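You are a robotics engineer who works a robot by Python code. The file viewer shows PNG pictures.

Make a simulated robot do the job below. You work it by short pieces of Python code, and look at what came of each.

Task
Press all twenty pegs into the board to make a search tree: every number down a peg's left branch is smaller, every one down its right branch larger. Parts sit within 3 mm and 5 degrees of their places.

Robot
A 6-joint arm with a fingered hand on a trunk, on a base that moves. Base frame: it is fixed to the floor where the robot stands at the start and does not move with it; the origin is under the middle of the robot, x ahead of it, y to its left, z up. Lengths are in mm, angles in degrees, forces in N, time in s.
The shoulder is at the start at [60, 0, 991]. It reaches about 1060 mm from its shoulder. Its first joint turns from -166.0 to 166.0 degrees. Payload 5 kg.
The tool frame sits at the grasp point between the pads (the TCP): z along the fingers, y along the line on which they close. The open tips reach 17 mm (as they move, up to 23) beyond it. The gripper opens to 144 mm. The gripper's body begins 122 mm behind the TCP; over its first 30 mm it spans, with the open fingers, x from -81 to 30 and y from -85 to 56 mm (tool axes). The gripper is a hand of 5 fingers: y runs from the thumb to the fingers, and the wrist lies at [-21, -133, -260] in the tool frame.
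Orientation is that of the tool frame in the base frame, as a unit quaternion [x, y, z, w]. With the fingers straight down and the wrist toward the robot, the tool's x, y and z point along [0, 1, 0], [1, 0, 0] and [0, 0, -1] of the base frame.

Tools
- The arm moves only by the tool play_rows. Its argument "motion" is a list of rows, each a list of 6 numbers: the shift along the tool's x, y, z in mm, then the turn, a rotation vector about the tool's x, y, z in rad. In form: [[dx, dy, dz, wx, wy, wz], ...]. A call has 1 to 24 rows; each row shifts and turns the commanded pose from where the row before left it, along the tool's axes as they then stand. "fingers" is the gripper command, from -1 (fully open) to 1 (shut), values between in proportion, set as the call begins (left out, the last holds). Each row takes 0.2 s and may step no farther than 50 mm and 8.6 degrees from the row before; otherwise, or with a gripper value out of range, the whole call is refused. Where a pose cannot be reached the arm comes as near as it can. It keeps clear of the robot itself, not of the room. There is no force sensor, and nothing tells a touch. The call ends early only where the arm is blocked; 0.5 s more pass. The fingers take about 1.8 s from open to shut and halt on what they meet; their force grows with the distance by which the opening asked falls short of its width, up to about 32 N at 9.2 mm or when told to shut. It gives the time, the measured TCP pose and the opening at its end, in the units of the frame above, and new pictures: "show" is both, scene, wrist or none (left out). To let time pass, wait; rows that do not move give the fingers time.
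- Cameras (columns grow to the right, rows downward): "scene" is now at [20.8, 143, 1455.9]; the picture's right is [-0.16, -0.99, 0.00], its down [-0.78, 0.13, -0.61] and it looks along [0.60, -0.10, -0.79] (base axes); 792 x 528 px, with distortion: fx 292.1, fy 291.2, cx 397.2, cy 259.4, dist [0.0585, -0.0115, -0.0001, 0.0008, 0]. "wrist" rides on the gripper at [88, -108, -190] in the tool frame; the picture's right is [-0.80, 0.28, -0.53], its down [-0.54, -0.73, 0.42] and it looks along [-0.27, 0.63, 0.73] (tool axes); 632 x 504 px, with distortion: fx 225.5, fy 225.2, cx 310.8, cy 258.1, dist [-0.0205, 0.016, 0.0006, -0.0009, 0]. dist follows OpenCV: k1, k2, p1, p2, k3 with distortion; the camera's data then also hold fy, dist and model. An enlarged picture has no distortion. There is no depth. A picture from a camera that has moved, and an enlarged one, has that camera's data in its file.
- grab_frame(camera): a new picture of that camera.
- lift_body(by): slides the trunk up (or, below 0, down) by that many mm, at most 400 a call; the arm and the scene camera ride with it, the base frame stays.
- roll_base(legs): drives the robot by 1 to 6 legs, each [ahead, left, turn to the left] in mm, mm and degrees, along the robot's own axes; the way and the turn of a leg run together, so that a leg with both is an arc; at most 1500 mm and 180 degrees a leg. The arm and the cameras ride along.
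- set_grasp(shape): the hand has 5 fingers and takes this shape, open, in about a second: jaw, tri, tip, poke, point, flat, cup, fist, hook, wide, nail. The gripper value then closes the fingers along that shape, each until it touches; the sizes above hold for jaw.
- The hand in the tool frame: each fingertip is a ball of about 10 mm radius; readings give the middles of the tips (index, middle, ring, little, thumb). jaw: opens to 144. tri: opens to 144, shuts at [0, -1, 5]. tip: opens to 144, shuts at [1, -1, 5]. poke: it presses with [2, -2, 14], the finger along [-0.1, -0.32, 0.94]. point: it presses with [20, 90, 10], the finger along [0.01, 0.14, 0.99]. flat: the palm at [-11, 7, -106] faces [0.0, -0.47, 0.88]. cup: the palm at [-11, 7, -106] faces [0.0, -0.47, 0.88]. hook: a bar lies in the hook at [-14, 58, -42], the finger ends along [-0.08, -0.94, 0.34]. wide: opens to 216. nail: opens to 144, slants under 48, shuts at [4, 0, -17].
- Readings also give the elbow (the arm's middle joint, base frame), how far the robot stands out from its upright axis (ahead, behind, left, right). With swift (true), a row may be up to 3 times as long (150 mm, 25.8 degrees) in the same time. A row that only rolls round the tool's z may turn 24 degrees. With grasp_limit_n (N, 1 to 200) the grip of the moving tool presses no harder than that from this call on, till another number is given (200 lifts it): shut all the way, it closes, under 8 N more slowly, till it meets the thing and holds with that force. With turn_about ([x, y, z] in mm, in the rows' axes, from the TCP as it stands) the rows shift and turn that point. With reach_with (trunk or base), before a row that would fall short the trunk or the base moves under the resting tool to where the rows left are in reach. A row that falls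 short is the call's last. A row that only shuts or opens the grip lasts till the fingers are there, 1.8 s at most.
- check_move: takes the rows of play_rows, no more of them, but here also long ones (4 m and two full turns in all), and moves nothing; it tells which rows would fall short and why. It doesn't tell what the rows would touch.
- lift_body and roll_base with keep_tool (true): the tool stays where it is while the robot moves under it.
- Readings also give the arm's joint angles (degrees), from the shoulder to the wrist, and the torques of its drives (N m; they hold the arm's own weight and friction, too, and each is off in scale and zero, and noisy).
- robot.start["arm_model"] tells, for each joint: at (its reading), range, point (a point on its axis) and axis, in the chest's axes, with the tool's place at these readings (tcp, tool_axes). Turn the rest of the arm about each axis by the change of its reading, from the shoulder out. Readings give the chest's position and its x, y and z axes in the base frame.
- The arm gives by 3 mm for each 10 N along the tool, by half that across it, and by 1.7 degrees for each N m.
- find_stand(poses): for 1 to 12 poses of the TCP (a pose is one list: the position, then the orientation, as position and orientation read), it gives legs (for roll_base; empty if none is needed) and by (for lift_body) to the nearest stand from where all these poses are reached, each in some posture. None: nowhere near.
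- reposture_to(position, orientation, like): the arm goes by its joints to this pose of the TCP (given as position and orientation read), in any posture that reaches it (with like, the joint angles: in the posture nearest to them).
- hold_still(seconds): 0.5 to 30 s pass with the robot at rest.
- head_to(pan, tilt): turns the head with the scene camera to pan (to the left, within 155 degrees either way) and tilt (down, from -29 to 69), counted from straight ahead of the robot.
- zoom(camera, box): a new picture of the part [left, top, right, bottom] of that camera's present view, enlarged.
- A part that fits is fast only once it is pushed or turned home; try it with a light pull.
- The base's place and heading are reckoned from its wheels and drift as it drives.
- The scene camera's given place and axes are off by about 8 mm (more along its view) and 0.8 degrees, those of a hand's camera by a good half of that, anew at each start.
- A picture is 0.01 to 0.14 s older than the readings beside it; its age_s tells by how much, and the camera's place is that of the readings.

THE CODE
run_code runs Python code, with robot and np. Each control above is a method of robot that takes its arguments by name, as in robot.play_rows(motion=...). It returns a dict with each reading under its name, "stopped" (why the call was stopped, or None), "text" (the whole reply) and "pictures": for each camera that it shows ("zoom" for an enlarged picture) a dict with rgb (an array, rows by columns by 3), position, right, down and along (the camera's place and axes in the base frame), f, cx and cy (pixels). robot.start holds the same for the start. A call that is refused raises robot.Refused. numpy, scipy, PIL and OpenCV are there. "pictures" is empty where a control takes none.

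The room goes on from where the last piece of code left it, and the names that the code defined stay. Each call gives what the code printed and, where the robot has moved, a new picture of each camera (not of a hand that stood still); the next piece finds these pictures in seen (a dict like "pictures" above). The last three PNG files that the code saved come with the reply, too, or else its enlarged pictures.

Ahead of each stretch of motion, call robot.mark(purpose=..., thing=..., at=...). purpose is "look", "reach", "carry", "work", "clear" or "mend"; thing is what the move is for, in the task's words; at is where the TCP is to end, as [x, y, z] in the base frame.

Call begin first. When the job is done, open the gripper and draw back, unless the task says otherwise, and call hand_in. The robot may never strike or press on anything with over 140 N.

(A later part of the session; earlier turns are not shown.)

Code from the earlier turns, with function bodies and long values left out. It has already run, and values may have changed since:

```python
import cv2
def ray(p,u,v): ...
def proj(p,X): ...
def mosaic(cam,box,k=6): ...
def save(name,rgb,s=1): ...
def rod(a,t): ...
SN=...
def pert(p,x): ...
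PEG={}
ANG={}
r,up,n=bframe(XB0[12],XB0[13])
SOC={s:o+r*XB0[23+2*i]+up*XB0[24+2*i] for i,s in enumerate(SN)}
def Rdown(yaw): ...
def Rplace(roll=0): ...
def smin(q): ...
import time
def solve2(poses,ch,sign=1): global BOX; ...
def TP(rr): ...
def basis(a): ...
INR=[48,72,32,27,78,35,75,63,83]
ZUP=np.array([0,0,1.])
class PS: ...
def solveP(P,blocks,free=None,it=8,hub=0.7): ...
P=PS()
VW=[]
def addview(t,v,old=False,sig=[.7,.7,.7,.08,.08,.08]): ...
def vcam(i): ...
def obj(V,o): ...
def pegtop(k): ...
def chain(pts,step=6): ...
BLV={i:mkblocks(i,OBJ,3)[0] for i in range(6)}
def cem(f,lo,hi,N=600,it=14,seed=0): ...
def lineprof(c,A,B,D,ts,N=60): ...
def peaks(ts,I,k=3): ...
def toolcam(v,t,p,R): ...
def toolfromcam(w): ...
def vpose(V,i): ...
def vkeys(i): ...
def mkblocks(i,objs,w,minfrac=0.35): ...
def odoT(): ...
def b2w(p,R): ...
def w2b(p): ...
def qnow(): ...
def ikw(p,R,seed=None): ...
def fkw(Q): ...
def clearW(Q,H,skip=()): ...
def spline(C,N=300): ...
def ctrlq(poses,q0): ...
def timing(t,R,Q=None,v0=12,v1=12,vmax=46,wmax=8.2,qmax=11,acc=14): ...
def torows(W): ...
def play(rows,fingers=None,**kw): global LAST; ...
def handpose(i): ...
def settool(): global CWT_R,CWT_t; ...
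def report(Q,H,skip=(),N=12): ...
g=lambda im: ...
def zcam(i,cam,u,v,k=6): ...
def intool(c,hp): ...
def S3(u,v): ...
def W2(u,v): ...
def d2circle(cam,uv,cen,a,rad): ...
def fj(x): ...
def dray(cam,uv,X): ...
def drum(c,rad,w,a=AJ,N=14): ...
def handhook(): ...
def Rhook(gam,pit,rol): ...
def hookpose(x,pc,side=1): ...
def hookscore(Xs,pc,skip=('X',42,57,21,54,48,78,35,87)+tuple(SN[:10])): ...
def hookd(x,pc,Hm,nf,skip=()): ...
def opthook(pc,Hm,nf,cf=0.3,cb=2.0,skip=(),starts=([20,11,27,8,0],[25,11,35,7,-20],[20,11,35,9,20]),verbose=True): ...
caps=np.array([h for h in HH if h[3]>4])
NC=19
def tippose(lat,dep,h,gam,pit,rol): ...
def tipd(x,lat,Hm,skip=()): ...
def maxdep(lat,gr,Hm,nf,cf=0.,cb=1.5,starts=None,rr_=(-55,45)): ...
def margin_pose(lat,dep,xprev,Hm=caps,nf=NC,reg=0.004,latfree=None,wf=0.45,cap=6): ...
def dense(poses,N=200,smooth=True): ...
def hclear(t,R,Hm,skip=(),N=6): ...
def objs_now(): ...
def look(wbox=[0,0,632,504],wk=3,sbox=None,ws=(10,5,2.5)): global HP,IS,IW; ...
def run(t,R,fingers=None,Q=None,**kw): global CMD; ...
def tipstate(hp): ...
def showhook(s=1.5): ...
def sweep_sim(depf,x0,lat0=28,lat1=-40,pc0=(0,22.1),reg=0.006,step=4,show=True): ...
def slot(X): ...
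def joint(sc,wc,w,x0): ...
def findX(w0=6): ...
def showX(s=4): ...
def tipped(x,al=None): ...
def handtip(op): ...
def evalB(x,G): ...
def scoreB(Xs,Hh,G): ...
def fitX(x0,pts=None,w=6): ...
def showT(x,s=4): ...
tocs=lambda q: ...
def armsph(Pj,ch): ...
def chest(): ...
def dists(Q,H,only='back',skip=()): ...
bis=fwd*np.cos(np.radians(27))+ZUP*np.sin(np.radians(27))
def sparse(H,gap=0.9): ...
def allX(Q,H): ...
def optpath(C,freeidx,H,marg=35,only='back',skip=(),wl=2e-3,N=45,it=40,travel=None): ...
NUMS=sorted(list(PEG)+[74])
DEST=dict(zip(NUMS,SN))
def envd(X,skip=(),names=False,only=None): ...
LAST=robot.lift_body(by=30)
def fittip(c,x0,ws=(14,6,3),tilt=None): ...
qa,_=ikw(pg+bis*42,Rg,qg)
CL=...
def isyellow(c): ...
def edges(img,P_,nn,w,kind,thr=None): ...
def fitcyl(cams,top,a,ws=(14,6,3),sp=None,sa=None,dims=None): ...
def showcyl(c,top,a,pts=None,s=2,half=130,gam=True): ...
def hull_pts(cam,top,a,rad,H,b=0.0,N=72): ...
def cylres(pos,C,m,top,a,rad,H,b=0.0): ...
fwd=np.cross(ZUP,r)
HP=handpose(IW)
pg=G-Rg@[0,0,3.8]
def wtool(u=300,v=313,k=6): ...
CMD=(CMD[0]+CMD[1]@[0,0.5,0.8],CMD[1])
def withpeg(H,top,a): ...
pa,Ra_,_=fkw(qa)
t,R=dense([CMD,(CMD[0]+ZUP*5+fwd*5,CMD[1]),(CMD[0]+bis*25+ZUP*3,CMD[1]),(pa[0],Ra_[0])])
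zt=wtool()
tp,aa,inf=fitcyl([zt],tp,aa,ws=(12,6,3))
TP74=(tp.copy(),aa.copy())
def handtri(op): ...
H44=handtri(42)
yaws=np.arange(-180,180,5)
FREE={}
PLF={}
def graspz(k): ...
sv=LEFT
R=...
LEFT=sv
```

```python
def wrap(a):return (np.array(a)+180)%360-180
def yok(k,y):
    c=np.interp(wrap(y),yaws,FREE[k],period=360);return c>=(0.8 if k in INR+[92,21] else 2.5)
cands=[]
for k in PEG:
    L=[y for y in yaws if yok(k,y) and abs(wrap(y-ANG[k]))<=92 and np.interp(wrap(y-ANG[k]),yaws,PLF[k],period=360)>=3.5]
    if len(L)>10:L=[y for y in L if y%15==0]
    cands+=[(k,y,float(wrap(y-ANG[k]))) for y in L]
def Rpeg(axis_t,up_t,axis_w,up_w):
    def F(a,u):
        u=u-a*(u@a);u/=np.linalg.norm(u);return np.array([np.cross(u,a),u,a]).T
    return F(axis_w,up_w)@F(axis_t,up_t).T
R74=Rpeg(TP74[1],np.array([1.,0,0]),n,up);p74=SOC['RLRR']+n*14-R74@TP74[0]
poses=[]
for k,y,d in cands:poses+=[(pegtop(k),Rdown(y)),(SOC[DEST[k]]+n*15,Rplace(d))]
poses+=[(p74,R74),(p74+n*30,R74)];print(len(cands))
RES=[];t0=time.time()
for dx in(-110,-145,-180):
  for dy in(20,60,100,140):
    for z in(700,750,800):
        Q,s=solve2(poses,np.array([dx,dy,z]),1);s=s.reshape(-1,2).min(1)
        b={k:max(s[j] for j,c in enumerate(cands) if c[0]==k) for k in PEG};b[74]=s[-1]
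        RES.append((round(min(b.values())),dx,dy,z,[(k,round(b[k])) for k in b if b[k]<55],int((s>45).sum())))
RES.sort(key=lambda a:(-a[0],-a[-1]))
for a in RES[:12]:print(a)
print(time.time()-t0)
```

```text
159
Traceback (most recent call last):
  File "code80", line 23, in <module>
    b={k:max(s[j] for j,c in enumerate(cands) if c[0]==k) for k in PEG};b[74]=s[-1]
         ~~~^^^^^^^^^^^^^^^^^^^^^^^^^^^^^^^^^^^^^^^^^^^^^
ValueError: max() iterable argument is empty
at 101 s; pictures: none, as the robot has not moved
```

```python
print([k for k in PEG if not any(c[0]==k for c in cands)],[(y,round(c,1)) for y,c in zip(yaws,FREE[54]) if c>-3],[(y,round(c,1)) for y,c in zip(yaws,FREE[21]) if c>-3])
H40=handtri(37)
for y in(-125,-110,-95,-80,100,115):
    R=Rdown(y);p=pegtop(54)+ZUP*(0.5);X=H40[:,:3]@R.T+p;d,nm=envd(X,[54],True);d=d-H40[:,3];j=np.argsort(d)[:3];print(y,[(H40[i,:3].round().tolist(),round(d[i],1),str(nm[i])) for i in j])
for y in(-125,-115,-105,-95,100,115):
    R=Rdown(y);p=pegtop(37)+ZUP*(0.5);X=H40[:,:3]@R.T+p;d,nm=envd(X,[37],True);d=d-H40[:,3];j=np.argsort(d)[:3];print(37,y,[(H40[i,:3].round().tolist(),round(d[i],1),str(nm[i])) for i in j])
```

```text
[54] [(np.int64(-135), np.float64(-2.7)), (np.int64(-130), np.float64(-0.3)), (np.int64(-125), np.float64(0.7)), (np.int64(-120), np.float64(-0.7)), (np.int64(-115), np.float64(-1.4)), (np.int64(-110), np.float64(-1.6)), (np.int64(-105), np.float64(-1.1)), (np.int64(-100), np.float64(-0.1)), (np.int64(-95), np.float64(1.4)), (np.int64(-90), np.float64(0.2)), (np.int64(-85), np.float64(-1.6)), (np.int64(-80), np.float64(-2.9)), (np.int64(105), np.float64(-1.7)), (np.int64(110), np.float64(0.9)), (np.int64(115), np.float64(2.7)), (np.int64(120), np.float64(1.0)), (np.int64(125), np.float64(-0.5)), (np.int64(130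), np.float64(-1.7)), (np.int64(135), np.float64(-2.6))] [(np.int64(-110), np.float64(-0.6)), (np.int64(-105), np.float64(2.3)), (np.int64(-100), np.float64(1.5)), (np.int64(-95), np.float64(-1.4))]
-125 [([12.0, 30.0, -0.0], np.float64(2.2), '37'), ([95.0, -117.0, -200.0], np.float64(2.9), 'board'), ([12.0, 28.0, 5.0], np.float64(2.9), '37')]
-110 [([12.0, 30.0, -0.0], np.float64(0.7), '37'), ([12.0, 31.0, -6.0], np.float64(1.4), '37'), ([12.0, 28.0, 5.0], np.float64(1.8), '37')]
-95 [([12.0, 30.0, -0.0], np.float64(3.7), '37'), ([12.0, 31.0, -6.0], np.float64(4.0), '37'), ([-13.0, 35.0, -5.0], np.float64(4.2), '37')]
-80 [([-13.0, 35.0, -5.0], np.float64(-1.4), '37'), ([-13.0, 32.0, 0.0], np.float64(-0.1), '37'), ([-13.0, 39.0, -11.0], np.float64(1.5), '37')]
100 [([-58.0, -8.0, -70.0], np.float64(-3.5), 'LRRL'), ([-58.0, -8.0, -70.0], np.float64(-3.5), 'LRRL'), ([-37.0, 0.0, -52.0], np.float64(-2.0), 'LRRL')]
115 [([-37.0, 0.0, -52.0], np.float64(3.8), 'LRRL'), ([-37.0, 0.0, -52.0], np.float64(3.8), 'LRRL'), ([12.0, 28.0, 5.0], np.float64(3.8), 'rack')]
37 -125 [([95.0, -117.0, -200.0], np.float64(-0.6), 'board'), ([1.0, -33.0, -8.0], np.float64(1.5), 'board'), ([1.0, -35.0, -14.0], np.float64(2.1), 'board')]
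37 -115 [([1.0, -33.0, -8.0], np.float64(6.5), 'board'), ([1.0, -35.0, -14.0], np.float64(6.7), 'board'), ([0.0, -31.0, -2.0], np.float64(7.4), '54')]
37 -105 [([0.0, -31.0, -2.0], np.float64(4.0), '54'), ([1.0, -33.0, -8.0], np.float64(4.5), '54'), ([0.0, -28.0, 4.0], np.float64(5.7), '54')]
37 -95 [([0.0, -31.0, -2.0], np.float64(2.1), '54'), ([1.0, -33.0, -8.0], np.float64(2.6), '54'), ([0.0, -28.0, 4.0], np.float64(4.1), '54')]
37 100 [([-37.0, 0.0, -52.0], np.float64(-5.5), 'LRRR'), ([-37.0, 0.0, -52.0], np.float64(-5.5), 'LRRR'), ([-68.0, 18.0, -66.0], np.float64(-4.6), 'board')]
37 115 [([-68.0, 18.0, -66.0], np.float64(-6.2), 'LRRL'), ([-68.0, 18.0, -66.0], np.float64(-6.2), 'LRRL'), ([-37.0, 0.0, -52.0], np.float64(-2.6), 'LRRR')]
at 101 s; pictures: none, as the robot has not moved
```

```python
cands=[c for c in cands if c[0] not in(37,54,21)]+[(37,y,float(wrap(y-ANG[37]))) for y in(-115,-110)]+[(54,y,float(wrap(y-ANG[54]))) for y in(-80,-90,-100)]+[(21,-104,float(wrap(-104-ANG[21])))]
poses=[]
for k,y,d in cands:poses+=[(pegtop(k),Rdown(y)),(SOC[DEST[k]]+n*15,Rplace(d))]
poses+=[(p74,R74),(p74+n*30,R74)];RES=[]
for dx in(-110,-145,-180):
  for dy in(20,60,100,140):
    for z in(700,750,800):
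        Q,s=solve2(poses,np.array([dx,dy,z]),1);s=s.reshape(-1,2).min(1)
        b={k:max(s[j] for j,c in enumerate(cands) if c[0]==k) for k in PEG};b[74]=s[-1]
        RES.append((round(min(b.values())),dx,dy,z,[(k,round(b[k])) for k in b if b[k]<55],int((s>45).sum())))
RES.sort(key=lambda a:(-a[0],-a[-1]))
for a in RES[:14]:print(a)
```

```text
(59, -110, 60, 750, [], 104)
(49, -110, 20, 750, [(21, 49)], 100)
(43, -110, 140, 750, [(24, 43)], 97)
(39, -145, 140, 750, [(24, 39)], 93)
(32, -145, 20, 750, [(42, 32), (21, 35)], 97)
(0, -145, 20, 700, [(21, 0), (37, 48)], 102)
(0, -145, 60, 750, [(42, 0), (21, 47)], 102)
(0, -110, 100, 700, [(21, 48), (24, 0)], 101)
(0, -110, 20, 700, [(21, 0)], 100)
(0, -110, 60, 700, [(21, 36), (24, 0)], 100)
(0, -145, 60, 700, [(21, 0)], 99)
(0, -145, 100, 700, [(21, 35), (24, 0)], 99)
(0, -110, 100, 750, [(24, 0)], 98)
(0, -180, 20, 700, [(21, 0), (37, 32)], 97)
at 101 s; pictures: none, as the robot has not moved
```

```python
Hp=withpeg(handtip(30),*TP74)
C2=CL[::-1].copy();C2[0],_=ikw(*CMD,qnow());Q=spline(C2);d=dists(Q[::5],Hp).min();print(d);assert d>12
t,R,_=fkw(Q);robot.mark(purpose='carry',thing='peg 74',at=w2b(SOC['RLRR']).round().tolist())
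run(t,R,Q=Q,v0=8,v1=12,acc=8,vmax=40,wmax=7,qmax=8)
c0,Rc=chest();wp=[c0[:2],np.array([10,790.]),np.array([-112,48.])];dm=[]
for a,b in zip(wp[:-1],wp[1:]):
    for f_ in np.linspace(0,1,25):
        VCH=(np.r_[a+(b-a)*f_,c0[2]],Rc);dm.append(clearW(qnow(),Hp)[0][0])
VCH=None;print(min(dm));assert min(dm)>30
legs=[[*(Rc[:2,:2].T@(b-a)).round().tolist(),0] for a,b in zip(wp[:-1],wp[1:])];print(legs)
LAST=robot.head_to(pan=-10,tilt=27)
LAST=robot.roll_base(legs=legs);print(LAST['stopped'])
LAST=robot.lift_body(by=752-LAST['chest position'][2]);print(LAST['text'])
```

```text
18.069430344693217
68.10555180301995
[[-632.0, 48.0, 0], [-120.0, -742.0, 0]]
None
time_s: 116.0
position: [73.3, -671.5, 1084.0]
orientation: [0.878, 0.2, -0.307, 0.307]
opening: 28.8
shape: tip
fingertips: [[1.6, 22.4, 4.3], [-11.7, -2.8, -84.2], [-35.4, -6.2, -93.5], [-51.9, -7.7, -99.9], [0.7, -23.7, 4.2]]
joint angles: [77.9, 5.7, 0.0, 75.2, -40.1, 31.8, -18.6]
joint torques: [0.02, -24.37, -0.91, -18.81, -0.76, -3.0, 0.32]
elbow: [-3.7, -16.8, 1104.5]
trunk travel left (down, up): [-161.0, 429.0]
robot x, y, heading: [-79.7, 49.3, 2.0]
stands out: [319.0, 319.0, 319.0, 762.0]
chest position: [-79.5, 52.7, 752.8]
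chest axes: [[0.9995, 0.0325, 0.0002], [-0.0325, 0.9995, 0.001], [-0.0001, -0.001, 1.0]]
head pan, tilt: [-10.0, 27.0]
at 116 s; pictures: scene, wrist
```

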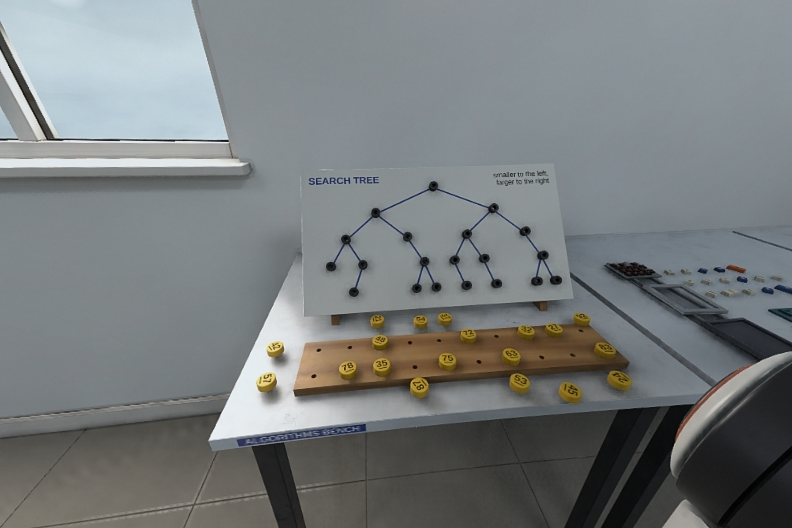

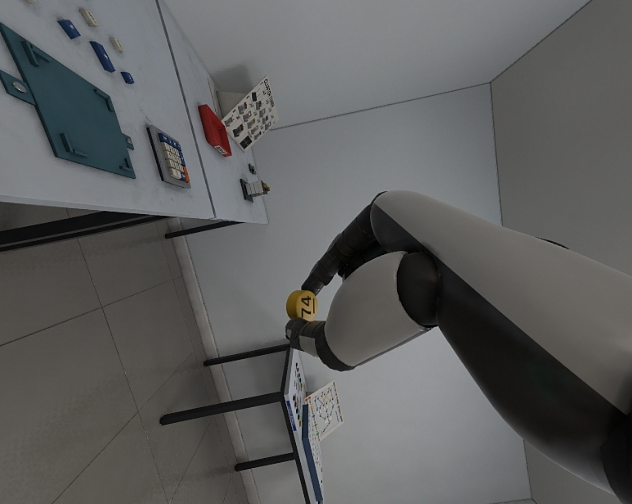

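```python
P.add('odo5',[0,0,0],[40,40,4]);P.v['odo5']=P.v['odo4'].copy();GRP='odo5'
MS8=mosaic('scene',[250,165,640,410],6);IS=addview('s',MS8,GRP);sc0=seen['scene'];bl=[]
for o_,uv in[(('s','root'),(434,186)),(('s','LLL'),(331,266)),(('s','RRRR'),(556,280)),(('p',57),(266,380)),(('p',24),(621,376))]:
    a,d=ray(sc0,*uv);q=proj(MS8,a+d*500)[0];bl.append((['odo5'],(lambda V,o_=o_,q=q:proj(vcam(IS),obj(V,o_)[0])[0]-q),1.))
solveP(P,bl,free=['odo5'],hub=20)
for w in(12,6,3):
    BLV[IS]=mkblocks(IS,objs_now(),w)[0];res_=solveP(P,BLV[IS],free=['odo5'],hub=w/5)
print(res_,P.v['odo5']);c,Rc=chest();print('chest',c,np.degrees(np.arctan2(Rc[1,0],Rc[0,0])));IS8=IS
def face(c,top,a,e1,S=10):
    e1=e1-a*(e1@a);e1=e1/np.linalg.norm(e1);e2=np.cross(a,e1);u=np.arange(-16*S,16*S+1)/S;U,V=np.meshgrid(u,-u)
    uv=proj(c,top+U.reshape(-1,1)*e1+V.reshape(-1,1)*e2).astype(np.float32).reshape(len(u),len(u),2)
    return cv2.remap(c['rgb'],uv[...,0],uv[...,1],cv2.INTER_LINEAR),U,V,e1,e2
def textup(c,top,a):
    im,U,V,e1,e2=face(c,top,a,basis(a)[0]);Rr=np.hypot(U,V);v=im[...,0].astype(float)
    dark=((v<0.55*np.percentile(v[Rr<13],75))&(Rr<14.2)).astype(np.uint8);nl,l,st,ce=cv2.connectedComponentsWithStats(dark);best=None
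    for i in range(1,nl):
        if st[i,4]<400:continue
        X=np.stack([U[l==i],V[l==i]],1);m=X.mean(0);w,vv=np.linalg.eigh(np.cov(X.T));sc=np.sqrt(w[1]/w[0])
        if np.sqrt(w[0])<0.9 and np.sqrt(w[1])>2 and(best is None or sc>best[0]):best=(sc,m,vv[:,0],np.sqrt(w))
    if best is None:return None,None
    _,m,nv,w=best;nv=-nv*np.sign(nv@m);return nv[0]*e1+nv[1]*e2,(round(float(-m@nv),2),round(float(m[0]*nv[1]-m[1]*nv[0]),2),w.round(2).tolist())
cS=vcam(IS)
for k in PEG:
    top,a=obj(P.v,('p',k))[:2];u,inf=textup(cS,top,a);tp_,aa_,i2=fitcyl([cS],top,a,ws=(4,3),sp=2,sa=2)
    an=None if u is None else np.degrees(np.arctan2(u[1],u[0]));print(k,round(ANG[k]),None if an is None else round(an,1),inf,(tp_-top).round(1),i2['med'])
    if an is not None:ANG[k]=an
zt=wtool();tp,aa,inf=fitcyl([zt],*TP74,ws=(12,6,3));tu,ti=textup(zt,tp,aa);print('held',tp-aa*7,aa,{k:inf[k] for k in('n','med','sd')},tu,ti)
save('a.png',showcyl(zt,tp,aa,inf['pts'][0],1.2,200,False))
```

```text
(np.float64(0.1241870831298234), 2294) [-21.58   2.19  -2.61]
chest [-98.59  58.46 752.8 ] -0.7515665820746094
42 -59 -59.8 (8.82, -0.36, [0.49, 4.38]) [-0.8 -0.2  0.7] 0.05
57 -88 -84.0 (8.97, -0.19, [0.5, 4.41]) [-0.9 -0.2  0.9] 0.06
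21 -91 -88.4 (8.67, -0.38, [0.49, 4.38]) [ 0.3 -0.1 -0.3] 0.08
54 -12 -12.4 (8.48, 0.19, [0.43, 4.44]) [ 0.3 -0.1 -0.3] 0.08
37 -70 -72.8 (8.47, -0.19, [0.47, 4.36]) [ 1.4 -0.6 -1.2] 0.08
92 3 3.7 (8.43, 0.24, [0.46, 4.37]) [ 1.7 -1.9 -1.6] 0.13
48 -32 -33.7 (8.55, -0.1, [0.48, 4.37]) [ 0.1  0.  -0.1] 0.11
72 2 2.4 (8.48, 0.27, [0.47, 4.37]) [-0.1  0.   0.1] 0.08
32 -25 -31.8 (8.8, 1.13, [0.46, 4.38]) [-1.1 -0.5  0.3] 0.08
27 6 6.3 (8.63, 0.29, [0.48, 4.37]) [-0.3  0.2  0.2] 0.12
78 16 18.7 (8.67, 0.07, [0.49, 4.41]) [ 0.2  0.1 -0.3] 0.1
35 1 4.2 (8.61, -0.01, [0.48, 4.42]) [ 0.1 -0.  -0.2] 0.09
75 -9 -10.8 (8.61, 0.18, [0.48, 4.41]) [-0.1  0.   0.1] 0.1
63 -1 -1.1 (8.54, 0.33, [0.48, 4.39]) [-0.2  0.1  0.3] 0.07
83 -11 -10.4 (8.68, 0.21, [0.49, 4.38]) [-0.6  0.8  0.8] 0.09
87 103 109.0 (8.96, 0.06, [0.49, 4.4]) [-1.1  0.2  1.5] 0.09
53 -44 -46.5 (8.47, 0.12, [0.48, 4.42]) [-0.5  0.3  0.6] 0.08
45 -134 -132.2 (8.72, -0.37, [0.51, 4.4]) [-0.3  0.4  0.5] 0.07
24 102 97.2 (9.15, 0.1, [0.5, 4.43]) [-0.2  0.2  0.2] 0.07
held [ 1.84 -0.76  3.35] [-0.34 -0.16 -0.92] {'n': [85], 'med': 0.11, 'sd': array([0.04, 0.07, 0.13, 0.17, 0.16])} [ 0.78 -0.59 -0.19] (9.07, -0.01, [0.51, 4.45])
at 116 s; pictures: a.png
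```

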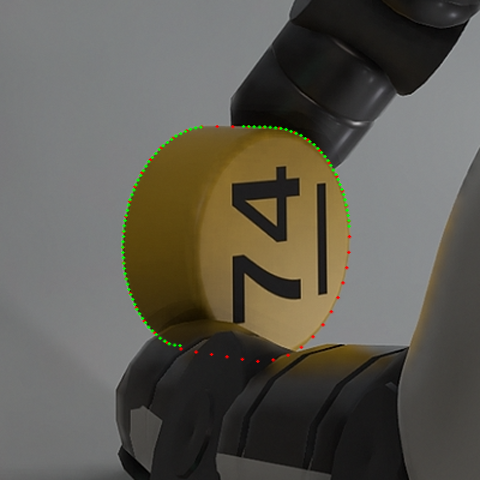

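```python
def isyellow(c):
    R,G,B=c[...,0],c[...,1],c[...,2];return (G>0.70*R)&(G<1.04*R)&(B<0.74*G)&(R>18)&((G>0.76*R)|(B<0.42*G))
tp,aa,inf=fitcyl([zt],tp,aa,ws=(5,3));tu,ti=textup(zt,tp,aa);print('held',tp-aa*7,aa,{k:inf[k] for k in('n','med','sd')},tu,ti);TP74=(tp,aa)
Hp=withpeg(handtip(30),tp,aa);H0=handtip(30)
for d in(0,15,30,45):
    R74=Rpeg(aa,tu,n,rod(n,np.radians(d))@up);p74=SOC['RLRR']+n*14-R74@tp;q,s=ikw(p74,R74)
    print(d,q.round(),round(s),clearW(q,H0,('RLRR',)) if s else None)
print(qnow())
```

```text
held [ 1.85 -0.78  3.3 ] [-0.34 -0.16 -0.93] {'n': [116], 'med': 0.12, 'sd': array([0.03, 0.06, 0.11, 0.14, 0.12])} [ 0.78 -0.59 -0.19] (9.06, 0.0, [0.51, 4.45])
0 [ 23.  -7.  99. -24.  72.  86.] 110 (array([5.64]), array(['board'], dtype='<U5'), [[0.0, 25.0, 5.0]])
15 [ 20.  -9. 103. -32.  65.  84.] 107 (array([5.64]), array(['board'], dtype='<U5'), [[0.0, 25.0, 5.0]])
30 [ 17. -12. 107. -39.  58.  83.] 95 (array([5.64]), array(['board'], dtype='<U5'), [[0.0, 25.0, 5.0]])
45 [ 15. -14. 112. -48.  50.  82.] 82 (array([5.64]), array(['board'], dtype='<U5'), [[0.0, 25.0, 5.0]])
[ 77.9   5.7  75.2 -40.1  31.8 -18.6]
at 116 s; pictures: none, as the robot has not moved
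```

```python
def placepose(k,tp,aa,tu,out):
    R=Rpeg(aa,tu,n,up);return SOC[DEST[k]]+n*(14+out)-R@tp,R
def transit(start,dep,arr,H,marg=40,skip=(),nmid=2,verbose=True,qend=None):
    """dep, arr: lists of poses after the start / up to the goal"""
    q0,_=ikw(*start,qnow());Cd=[q0]
    for p_ in dep:Cd.append(ikw(*p_,Cd[-1])[0])
    qe,s=ikw(*arr[-1]) if qend is None else ikw(*arr[-1],qend);assert s>0,'no ik';Ca=[qe]
    for p_ in arr[-2::-1]:
        q_,s=ikw(*p_,Ca[0]);assert s>0,'no ik on arrival';Ca.insert(0,q_)
    mid=[Cd[-1]+(Ca[0]-Cd[-1])*(i+1)/(nmid+1) for i in range(nmid)];C=np.array(Cd+mid+Ca);fi=list(range(len(Cd),len(Cd)+nmid))
    C,_=optpath(C,fi,H,marg=marg,only=None,skip=skip,wl=6e-3,N=36,it=12)
    Q=spline(C,240);d,nm,part=clearW(Q[::3],H,skip);sm=min(smin(q) for q in Q[::6])
    if verbose:print('clear',d[::6].round(),'min',d.min().round(1),nm[d.argmin()],part[d.argmin()],'smin',round(sm),'q',Q[0].round(),Q[-1].round())
    return Q,d,sm
def checkrows(rows):
    out=robot.check_move(motion=[list(map(float,x)) for x in rows[:24]]);return out
IW=addview('w',mosaic('wrist',[250,250,350,330],6),GRP);h1=handpose(IW);h2=b2w(*TP(LAST));CMD=((h1[0]+h2[0])/2,h1[1]);print(h1[0]-h2[0])
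Q,d,sm=transit(CMD,[],[placepose(74,tp,aa,tu,x_) for x_ in(110,50,20.3)],Hp,skip=())
t,R,_=fkw(Q);W=timing(t,R,Q,v1=6,acc=10);print(len(W),checkrows(torows(W))['text'][:300])
```

```text
[ 1.14 -0.51 -0.16]
clear [218. 220. 194. 169. 146. 131. 119. 106.  97.  87.  71.  54.  34.  14.] min 11.1 RLRR [7.0, 1.0, 16.0] smin 56 q [ 78.   6.  75. -40.  32. -19.] [ 24.  -9. 100. -25.  74.  84.]
24 every row is in reach
fingertips at the last pose, as now bent (base frame): [[500.0, -148.0, 881.0], [438.0, -148.0, 951.0], [415.0, -135.0, 949.0], [400.0, -127.0, 948.0], [509.0, -111.0, 909.0]]
at 116 s; pictures: scene, wrist, 462_zoom.png
```

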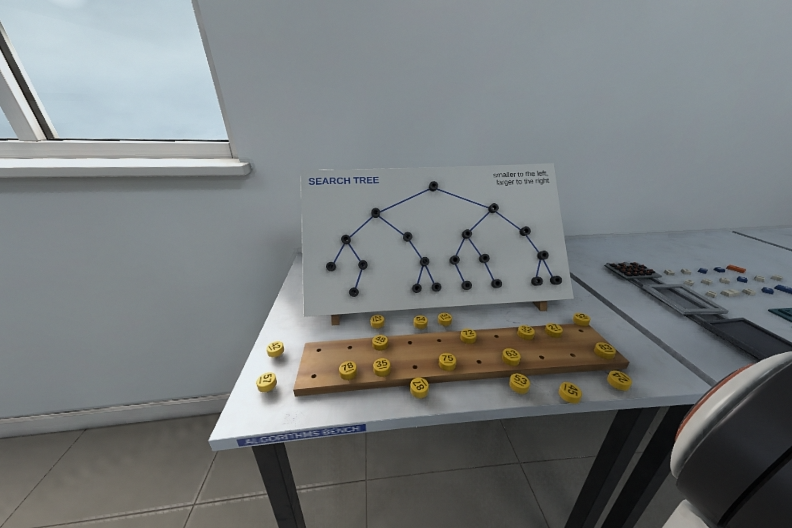

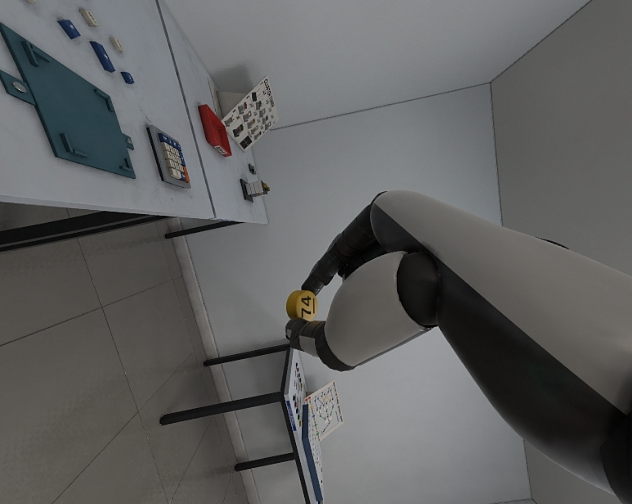

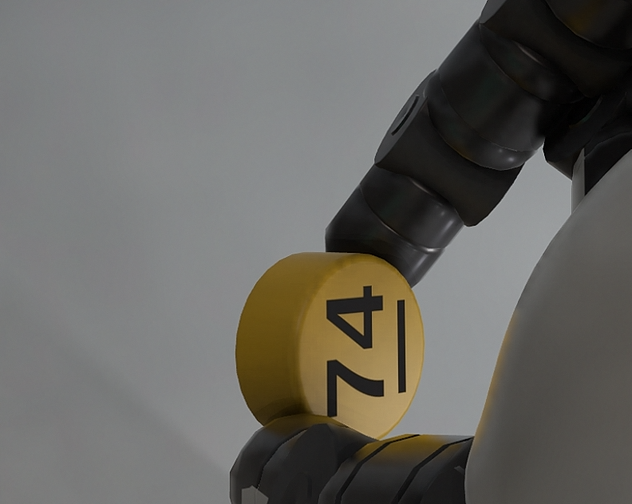

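```python
robot.mark(purpose='carry',thing='peg 74',at=w2b(placepose(74,tp,aa,tu,0)[0]).round().tolist())
play(torows(W));CMD=W[-1]
def bco(v):return np.array([v@r,v@up,v@n])
def scenebox(X,w=150,h=110):
    uv=proj(pert(robot.start['pictures']['scene'],np.zeros(6))|{k:vcam(IS8)[k] for k in('position','right','down','along')},X)[0]
    return [uv[0]-w/2,uv[1]-h/2,uv[0]+w/2,uv[1]+h/2]
def loc(cam,box,k,ws=(12,6,3),extra=()):
    i=addview('w' if cam=='wrist' else 's',mosaic(cam,box,k),GRP)
    for w in ws:
        BLV[i]=mkblocks(i,[o_ for o_ in objs_now() if o_ not in extra],w)[0]
        if BLV[i]:res_=solveP(P,BLV[i],free=[('v',i)],hub=w/5)
    VW[i]['fit']=(round(res_[0],2),len(BLV[i]));VW[i]['v']['tiles']=None;return i
def worldcam(ct,hp):
    c=dict(ct);c['position']=hp[0]+hp[1]@ct['position']
    for k in('right','down','along'):c[k]=hp[1]@ct[k]
    return c
def align(k,tp,aa,scene=True):
    global HP,IW,IS,zt
    s_=DEST[k];IW=loc('wrist',[0,0,632,504],3,extra=[('s',s_)]);HP=handpose(IW);zt=wtool()
    tp,aa,inf=fitcyl([zt],tp,aa,ws=(10,5,3));top,a=HP[0]+HP[1]@tp,HP[1]@aa
    print('wrist',VW[IW]['fit'],'hand-cmd',bco(HP[0]-CMD[0]),'| held',tp,aa,inf['n'],inf['med'],'| stem tip off',bco(top-a*25.3-SOC[s_]),'tilt',np.degrees(bco(a)[:2]))
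    if scene:
        IS=loc('scene',scenebox(SOC[s_]+up*20,220,150),6,ws=(8,3),extra=[('s',s_)]);cS=vcam(IS)
        t2,a2,i2=fitcyl([worldcam(zt,HP),cS],top,a,ws=(5,3))
        print('both ',VW[IS]['fit'],i2['n'],i2['med'],'| stem tip off',bco(t2-a2*25.3-SOC[s_]),'tilt',np.degrees(bco(a2)[:2]))
        A=showcyl(cS,t2,a2,i2['pts'][1],3,80,False)
    B=showcyl(zt,tp,aa,inf['pts'][0],1.2,200,False);save('a.png',np.hstack([A,B]) if scene else B)
    return tp,aa
tp,aa=align(74,tp,aa)
```

```text
wrist (np.float64(0.15), 21) hand-cmd [ 1.01  1.   -2.05] | held [ 0.19 -1.44 -2.98] [-0.34 -0.16 -0.93] [115] 0.11 | stem tip off [1.73 1.35 6.44] tilt [-0.1  -0.18]
both  (np.float64(0.09), 19) [115, 102] 0.09 | stem tip off [1.69 1.35 6.42] tilt [-0.03 -0.2 ]
at 122 s; pictures: scene, wrist, a.png
```

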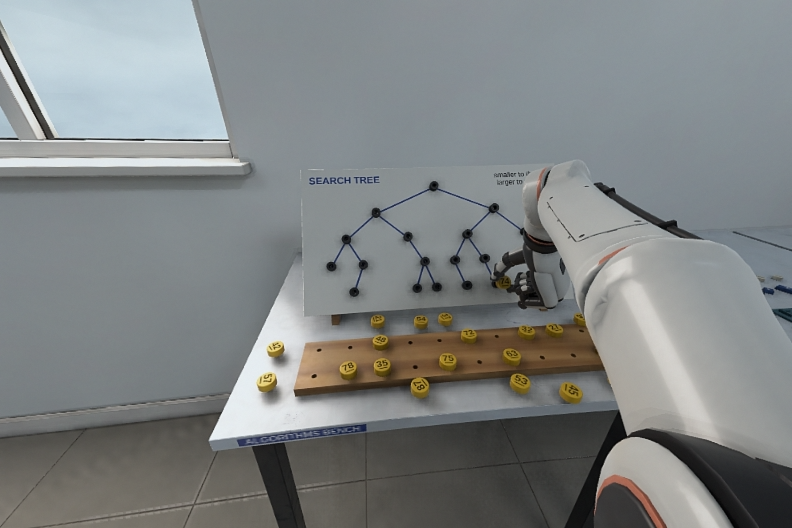

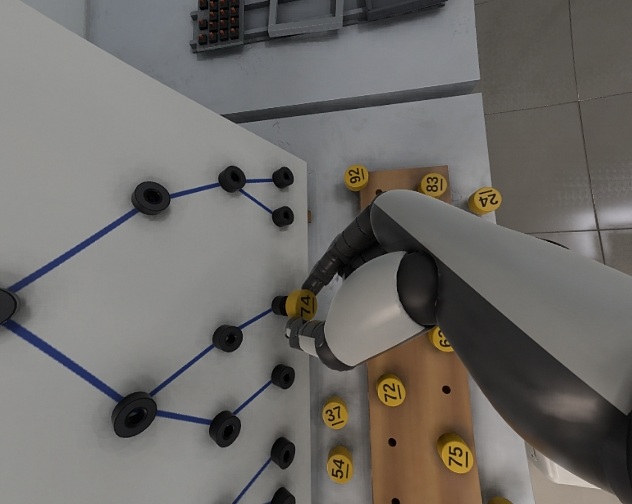

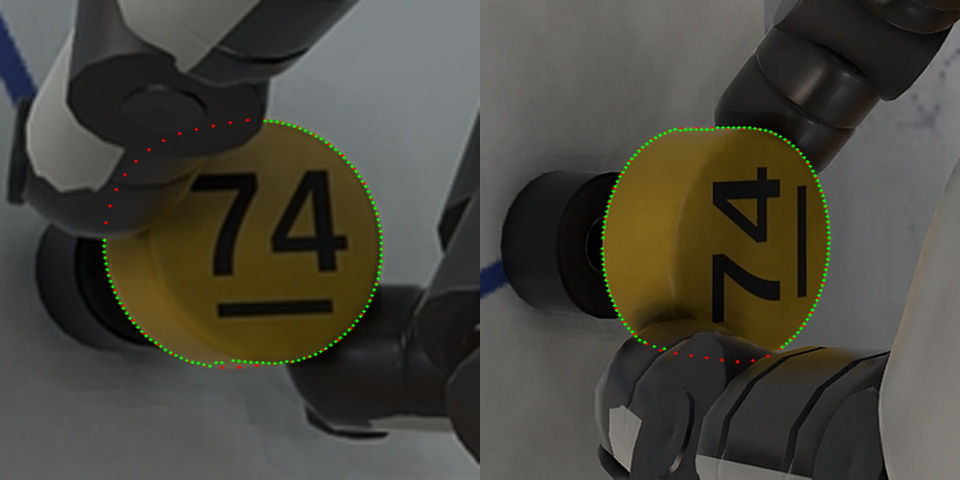

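```python
def stemoff(k,tp,aa):
    top,a=HP[0]+HP[1]@tp,HP[1]@aa;return top-a*25.3-SOC[DEST[k]]
def shift(vs,fingers=None,**kw):
    """rows of pure shifts given in world axes"""
    global CMD
    play([np.r_[CMD[1].T@np.array(v),0,0,0].round(4).tolist() for v in vs],fingers,**kw);CMD=(CMD[0]+np.sum(vs,0),CMD[1])
e=stemoff(74,tp,aa);lat=e-n*(e@n)
robot.mark(purpose='carry',thing='peg 74',at=w2b(placepose(74,tp,aa,tu,0)[0]).round().tolist())
shift([-lat-n*2,-n*(e@n-2-1.5)])
tp,aa=align(74,tp,aa)
```

```text
wrist (np.float64(0.15), 20) hand-cmd [ 0.87  0.94 -0.14] | held [ 0.03 -1.62 -2.96] [-0.35 -0.15 -0.93] [116] 0.12 | stem tip off [-0.38 -0.04  3.48] tilt [-0.11 -0.26]
both  (np.float64(0.09), 19) [117, 103] 0.09 | stem tip off [-0.22 -0.11  3.44] tilt [-0.74 -0.19]
at 122 s; pictures: scene, wrist, a.png
```

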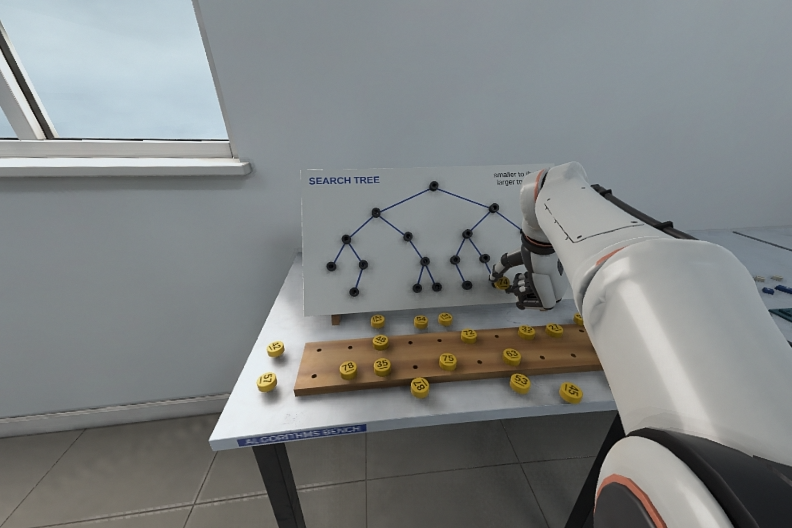

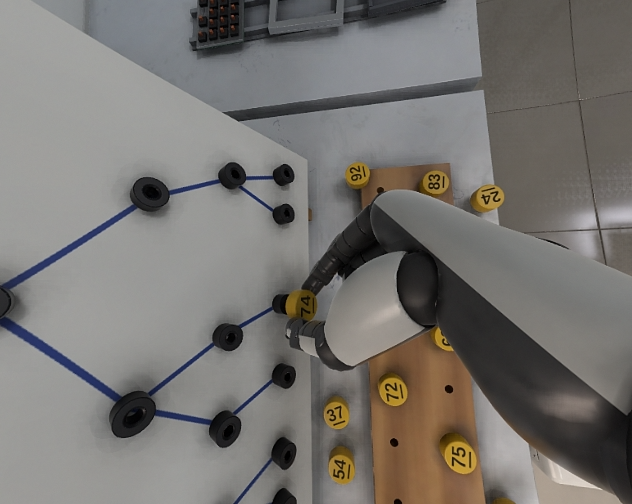

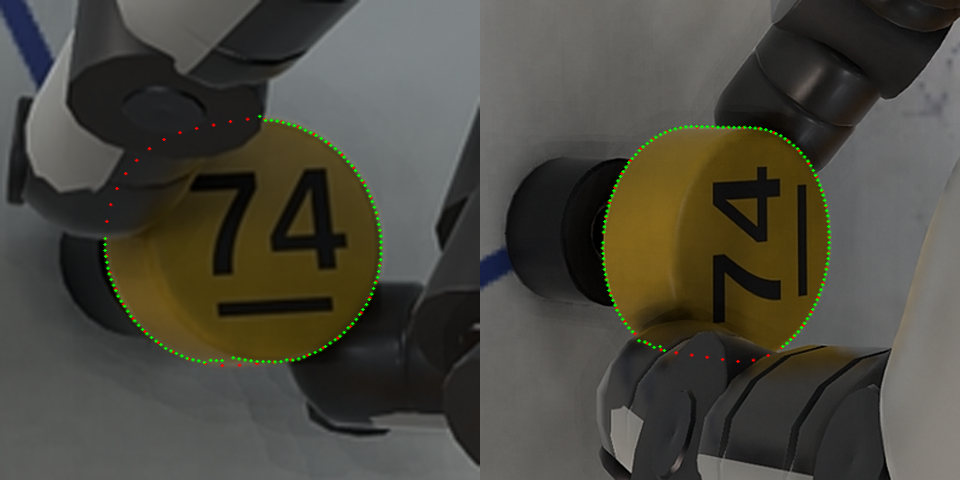

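```python
e=stemoff(74,tp,aa);D=e@n+11.3
robot.mark(purpose='work',thing='peg 74',at=w2b(placepose(74,tp,aa,tu,0)[0]).round().tolist())
shift([r*0.25-n*D/6]+[-n*D/6]*5);print(LAST['joint torques'],LAST['opening'])
tp,aa=align(74,tp,aa)
```

```text
[-1.12, -14.04, -1.09, -16.41, -0.44, -2.0, 0.09] 28.5
wrist (np.float64(0.15), 19) hand-cmd [1.61 0.76 2.28] | held [-0.77 -2.05 -3.69] [-0.37 -0.13 -0.92] [119] 0.1 | stem tip off [-0.03  0.29 -7.86] tilt [ 0.17 -2.  ]
both  (np.float64(0.09), 19) [118, 103] 0.1 | stem tip off [-0.08  0.02 -8.07] tilt [ 0.29 -1.81]
at 124 s; pictures: scene, wrist, a.png
```

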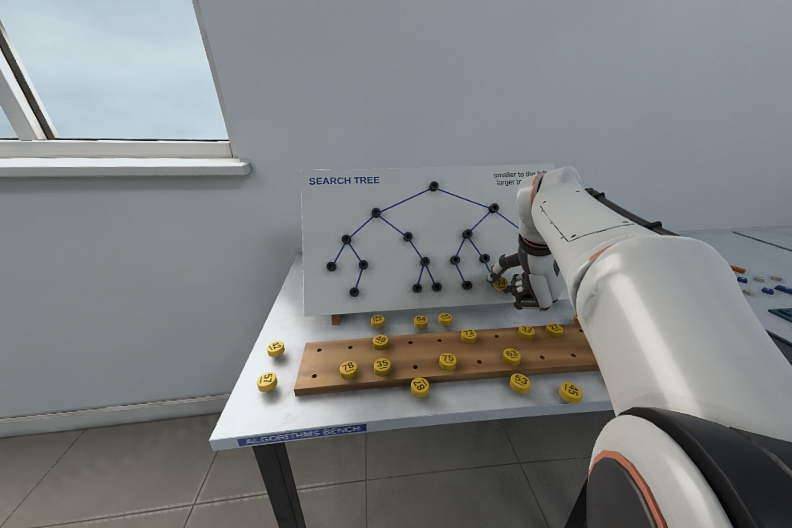

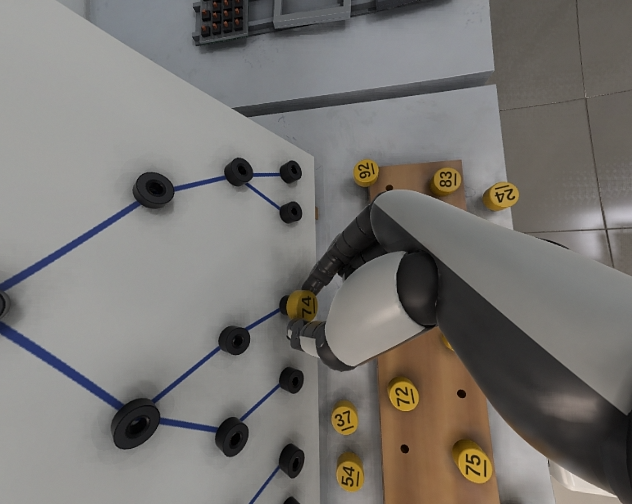

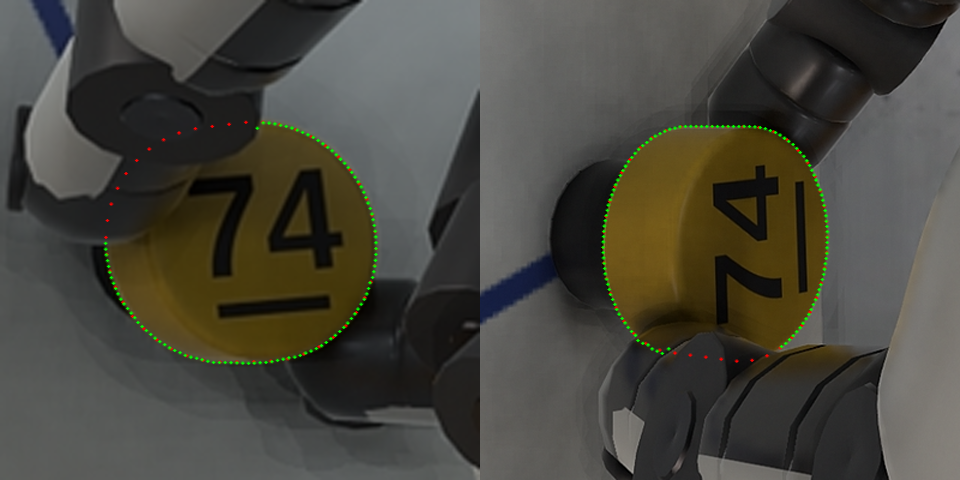

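```python
shift([n*0,-n*1.5,-n*1.5,-n*1.5],fingers=1,grasp_limit_n=32);print(LAST['joint torques'],LAST['opening'],LAST['fingertips'][0],LAST['fingertips'][4])
tp,aa=align(74,tp,aa)
```

```text
[-1.78, -14.15, -1.05, -19.63, 0.01, -3.88, 0.2] 27.8 [5.9, 21.5, 5.9] [-1.0, -23.0, 2.6]
wrist (np.float64(0.14), 19) hand-cmd [ 1.17 -0.52  4.29] | held [ 1.   -1.5  -3.96] [-0.35 -0.08 -0.93] [120] 0.11 | stem tip off [ -0.32   0.44 -10.74] tilt [ 3.11 -2.66]
both  (np.float64(0.1), 18) [120, 98] 0.09 | stem tip off [ -0.32   0.19 -10.94] tilt [ 3.05 -2.47]
at 125 s; pictures: scene, wrist, a.png
```

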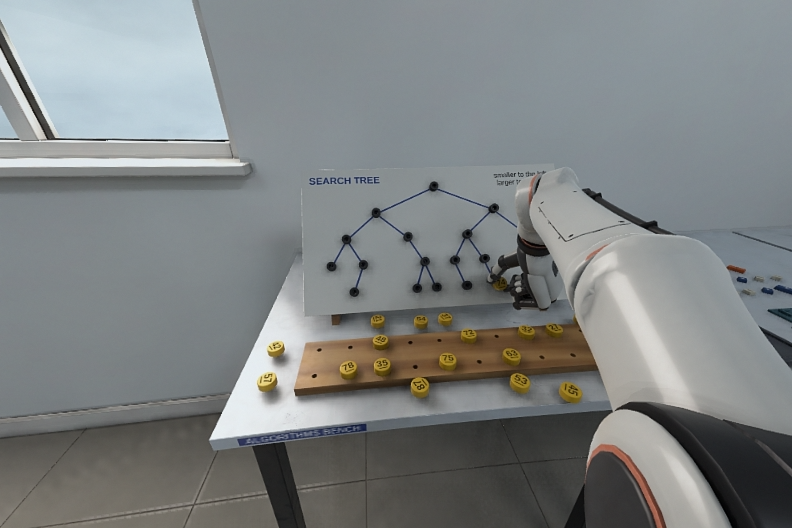

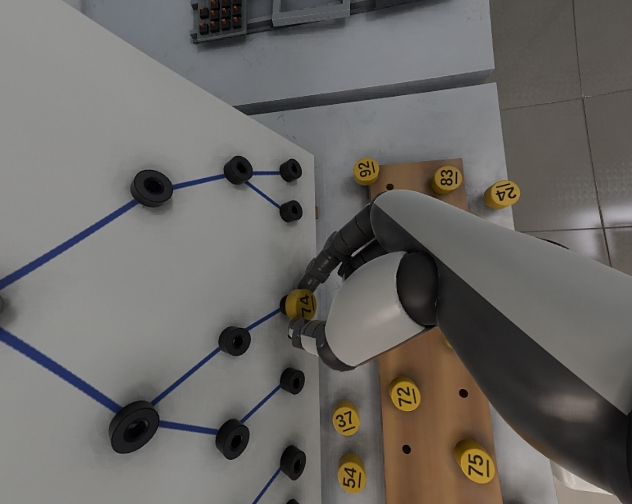

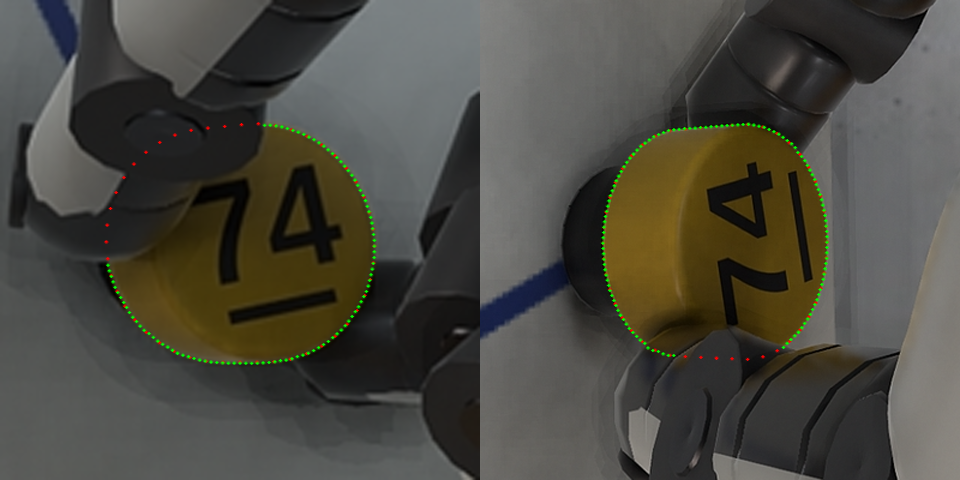

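```python
shift([n*0]*2,fingers=1,grasp_limit_n=14);print(LAST['joint torques'],LAST['opening'],LAST['fingertips'][0],LAST['fingertips'][4])
tp,aa=align(74,tp,aa);tu,ti=textup(zt,tp,aa);u=HP[1]@tu;print('twist ccw',np.degrees(np.arctan2(-u@r,u@up)))
```

```text
[-1.09, -15.14, -0.82, -17.73, 0.09, -2.98, 0.17] 27.5 [0.5, 21.7, 5.6] [1.4, -23.8, 4.1]
wrist (np.float64(0.15), 19) hand-cmd [1.29 0.98 3.42] | held [-0.23 -2.22 -4.05] [-0.35 -0.15 -0.93] [115] 0.13 | stem tip off [  0.06   0.32 -11.06] tilt [-0.19 -0.19]
both  (np.float64(0.09), 18) [113, 104] 0.12 | stem tip off [ -0.17   0.01 -11.31] tilt [0.55 0.02]
twist ccw -0.3536886259344192
at 126 s; pictures: scene, wrist, a.png
```

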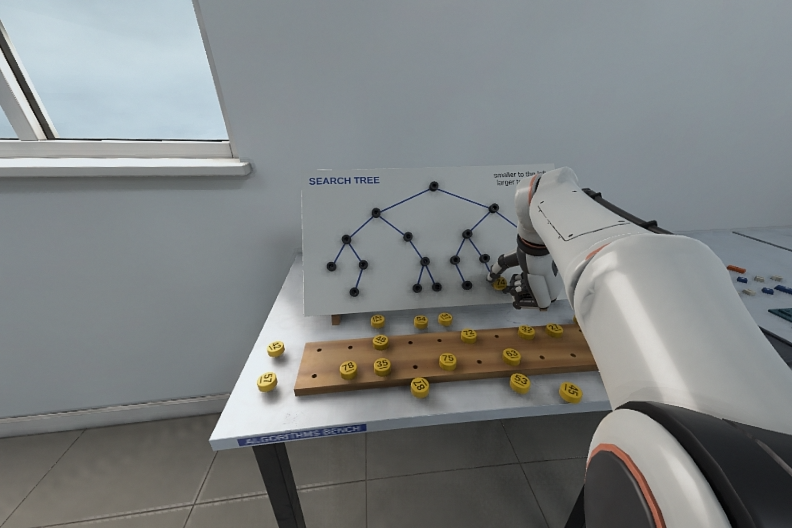

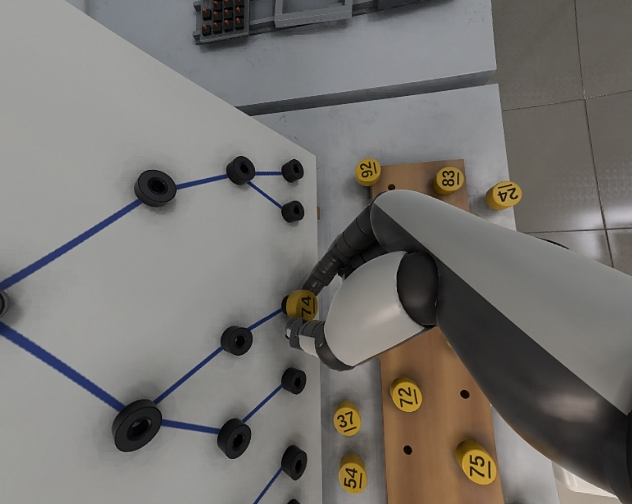

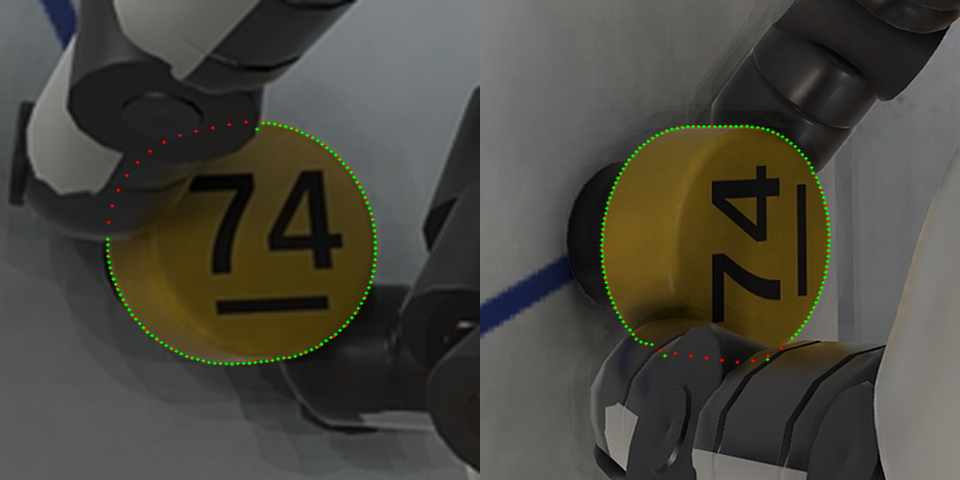

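```python
shift([n*2.5,n*2.6]);print(LAST['joint torques'],LAST['opening'])
tp,aa=align(74,tp,aa)
```

```text
[-0.49, -16.78, -1.17, -18.92, -0.31, -2.17, 0.06] 28.2
wrist (np.float64(0.15), 19) hand-cmd [ 0.74  0.64 -0.97] | held [ 0.53 -1.74 -3.45] [-0.34 -0.15 -0.93] [113] 0.15 | stem tip off [ -0.13   0.05 -11.23] tilt [0.32 0.09]
both  (np.float64(0.09), 18) [111, 105] 0.09 | stem tip off [ -0.08  -0.02 -11.28] tilt [0.11 0.16]
at 127 s; pictures: scene, wrist, a.png
```

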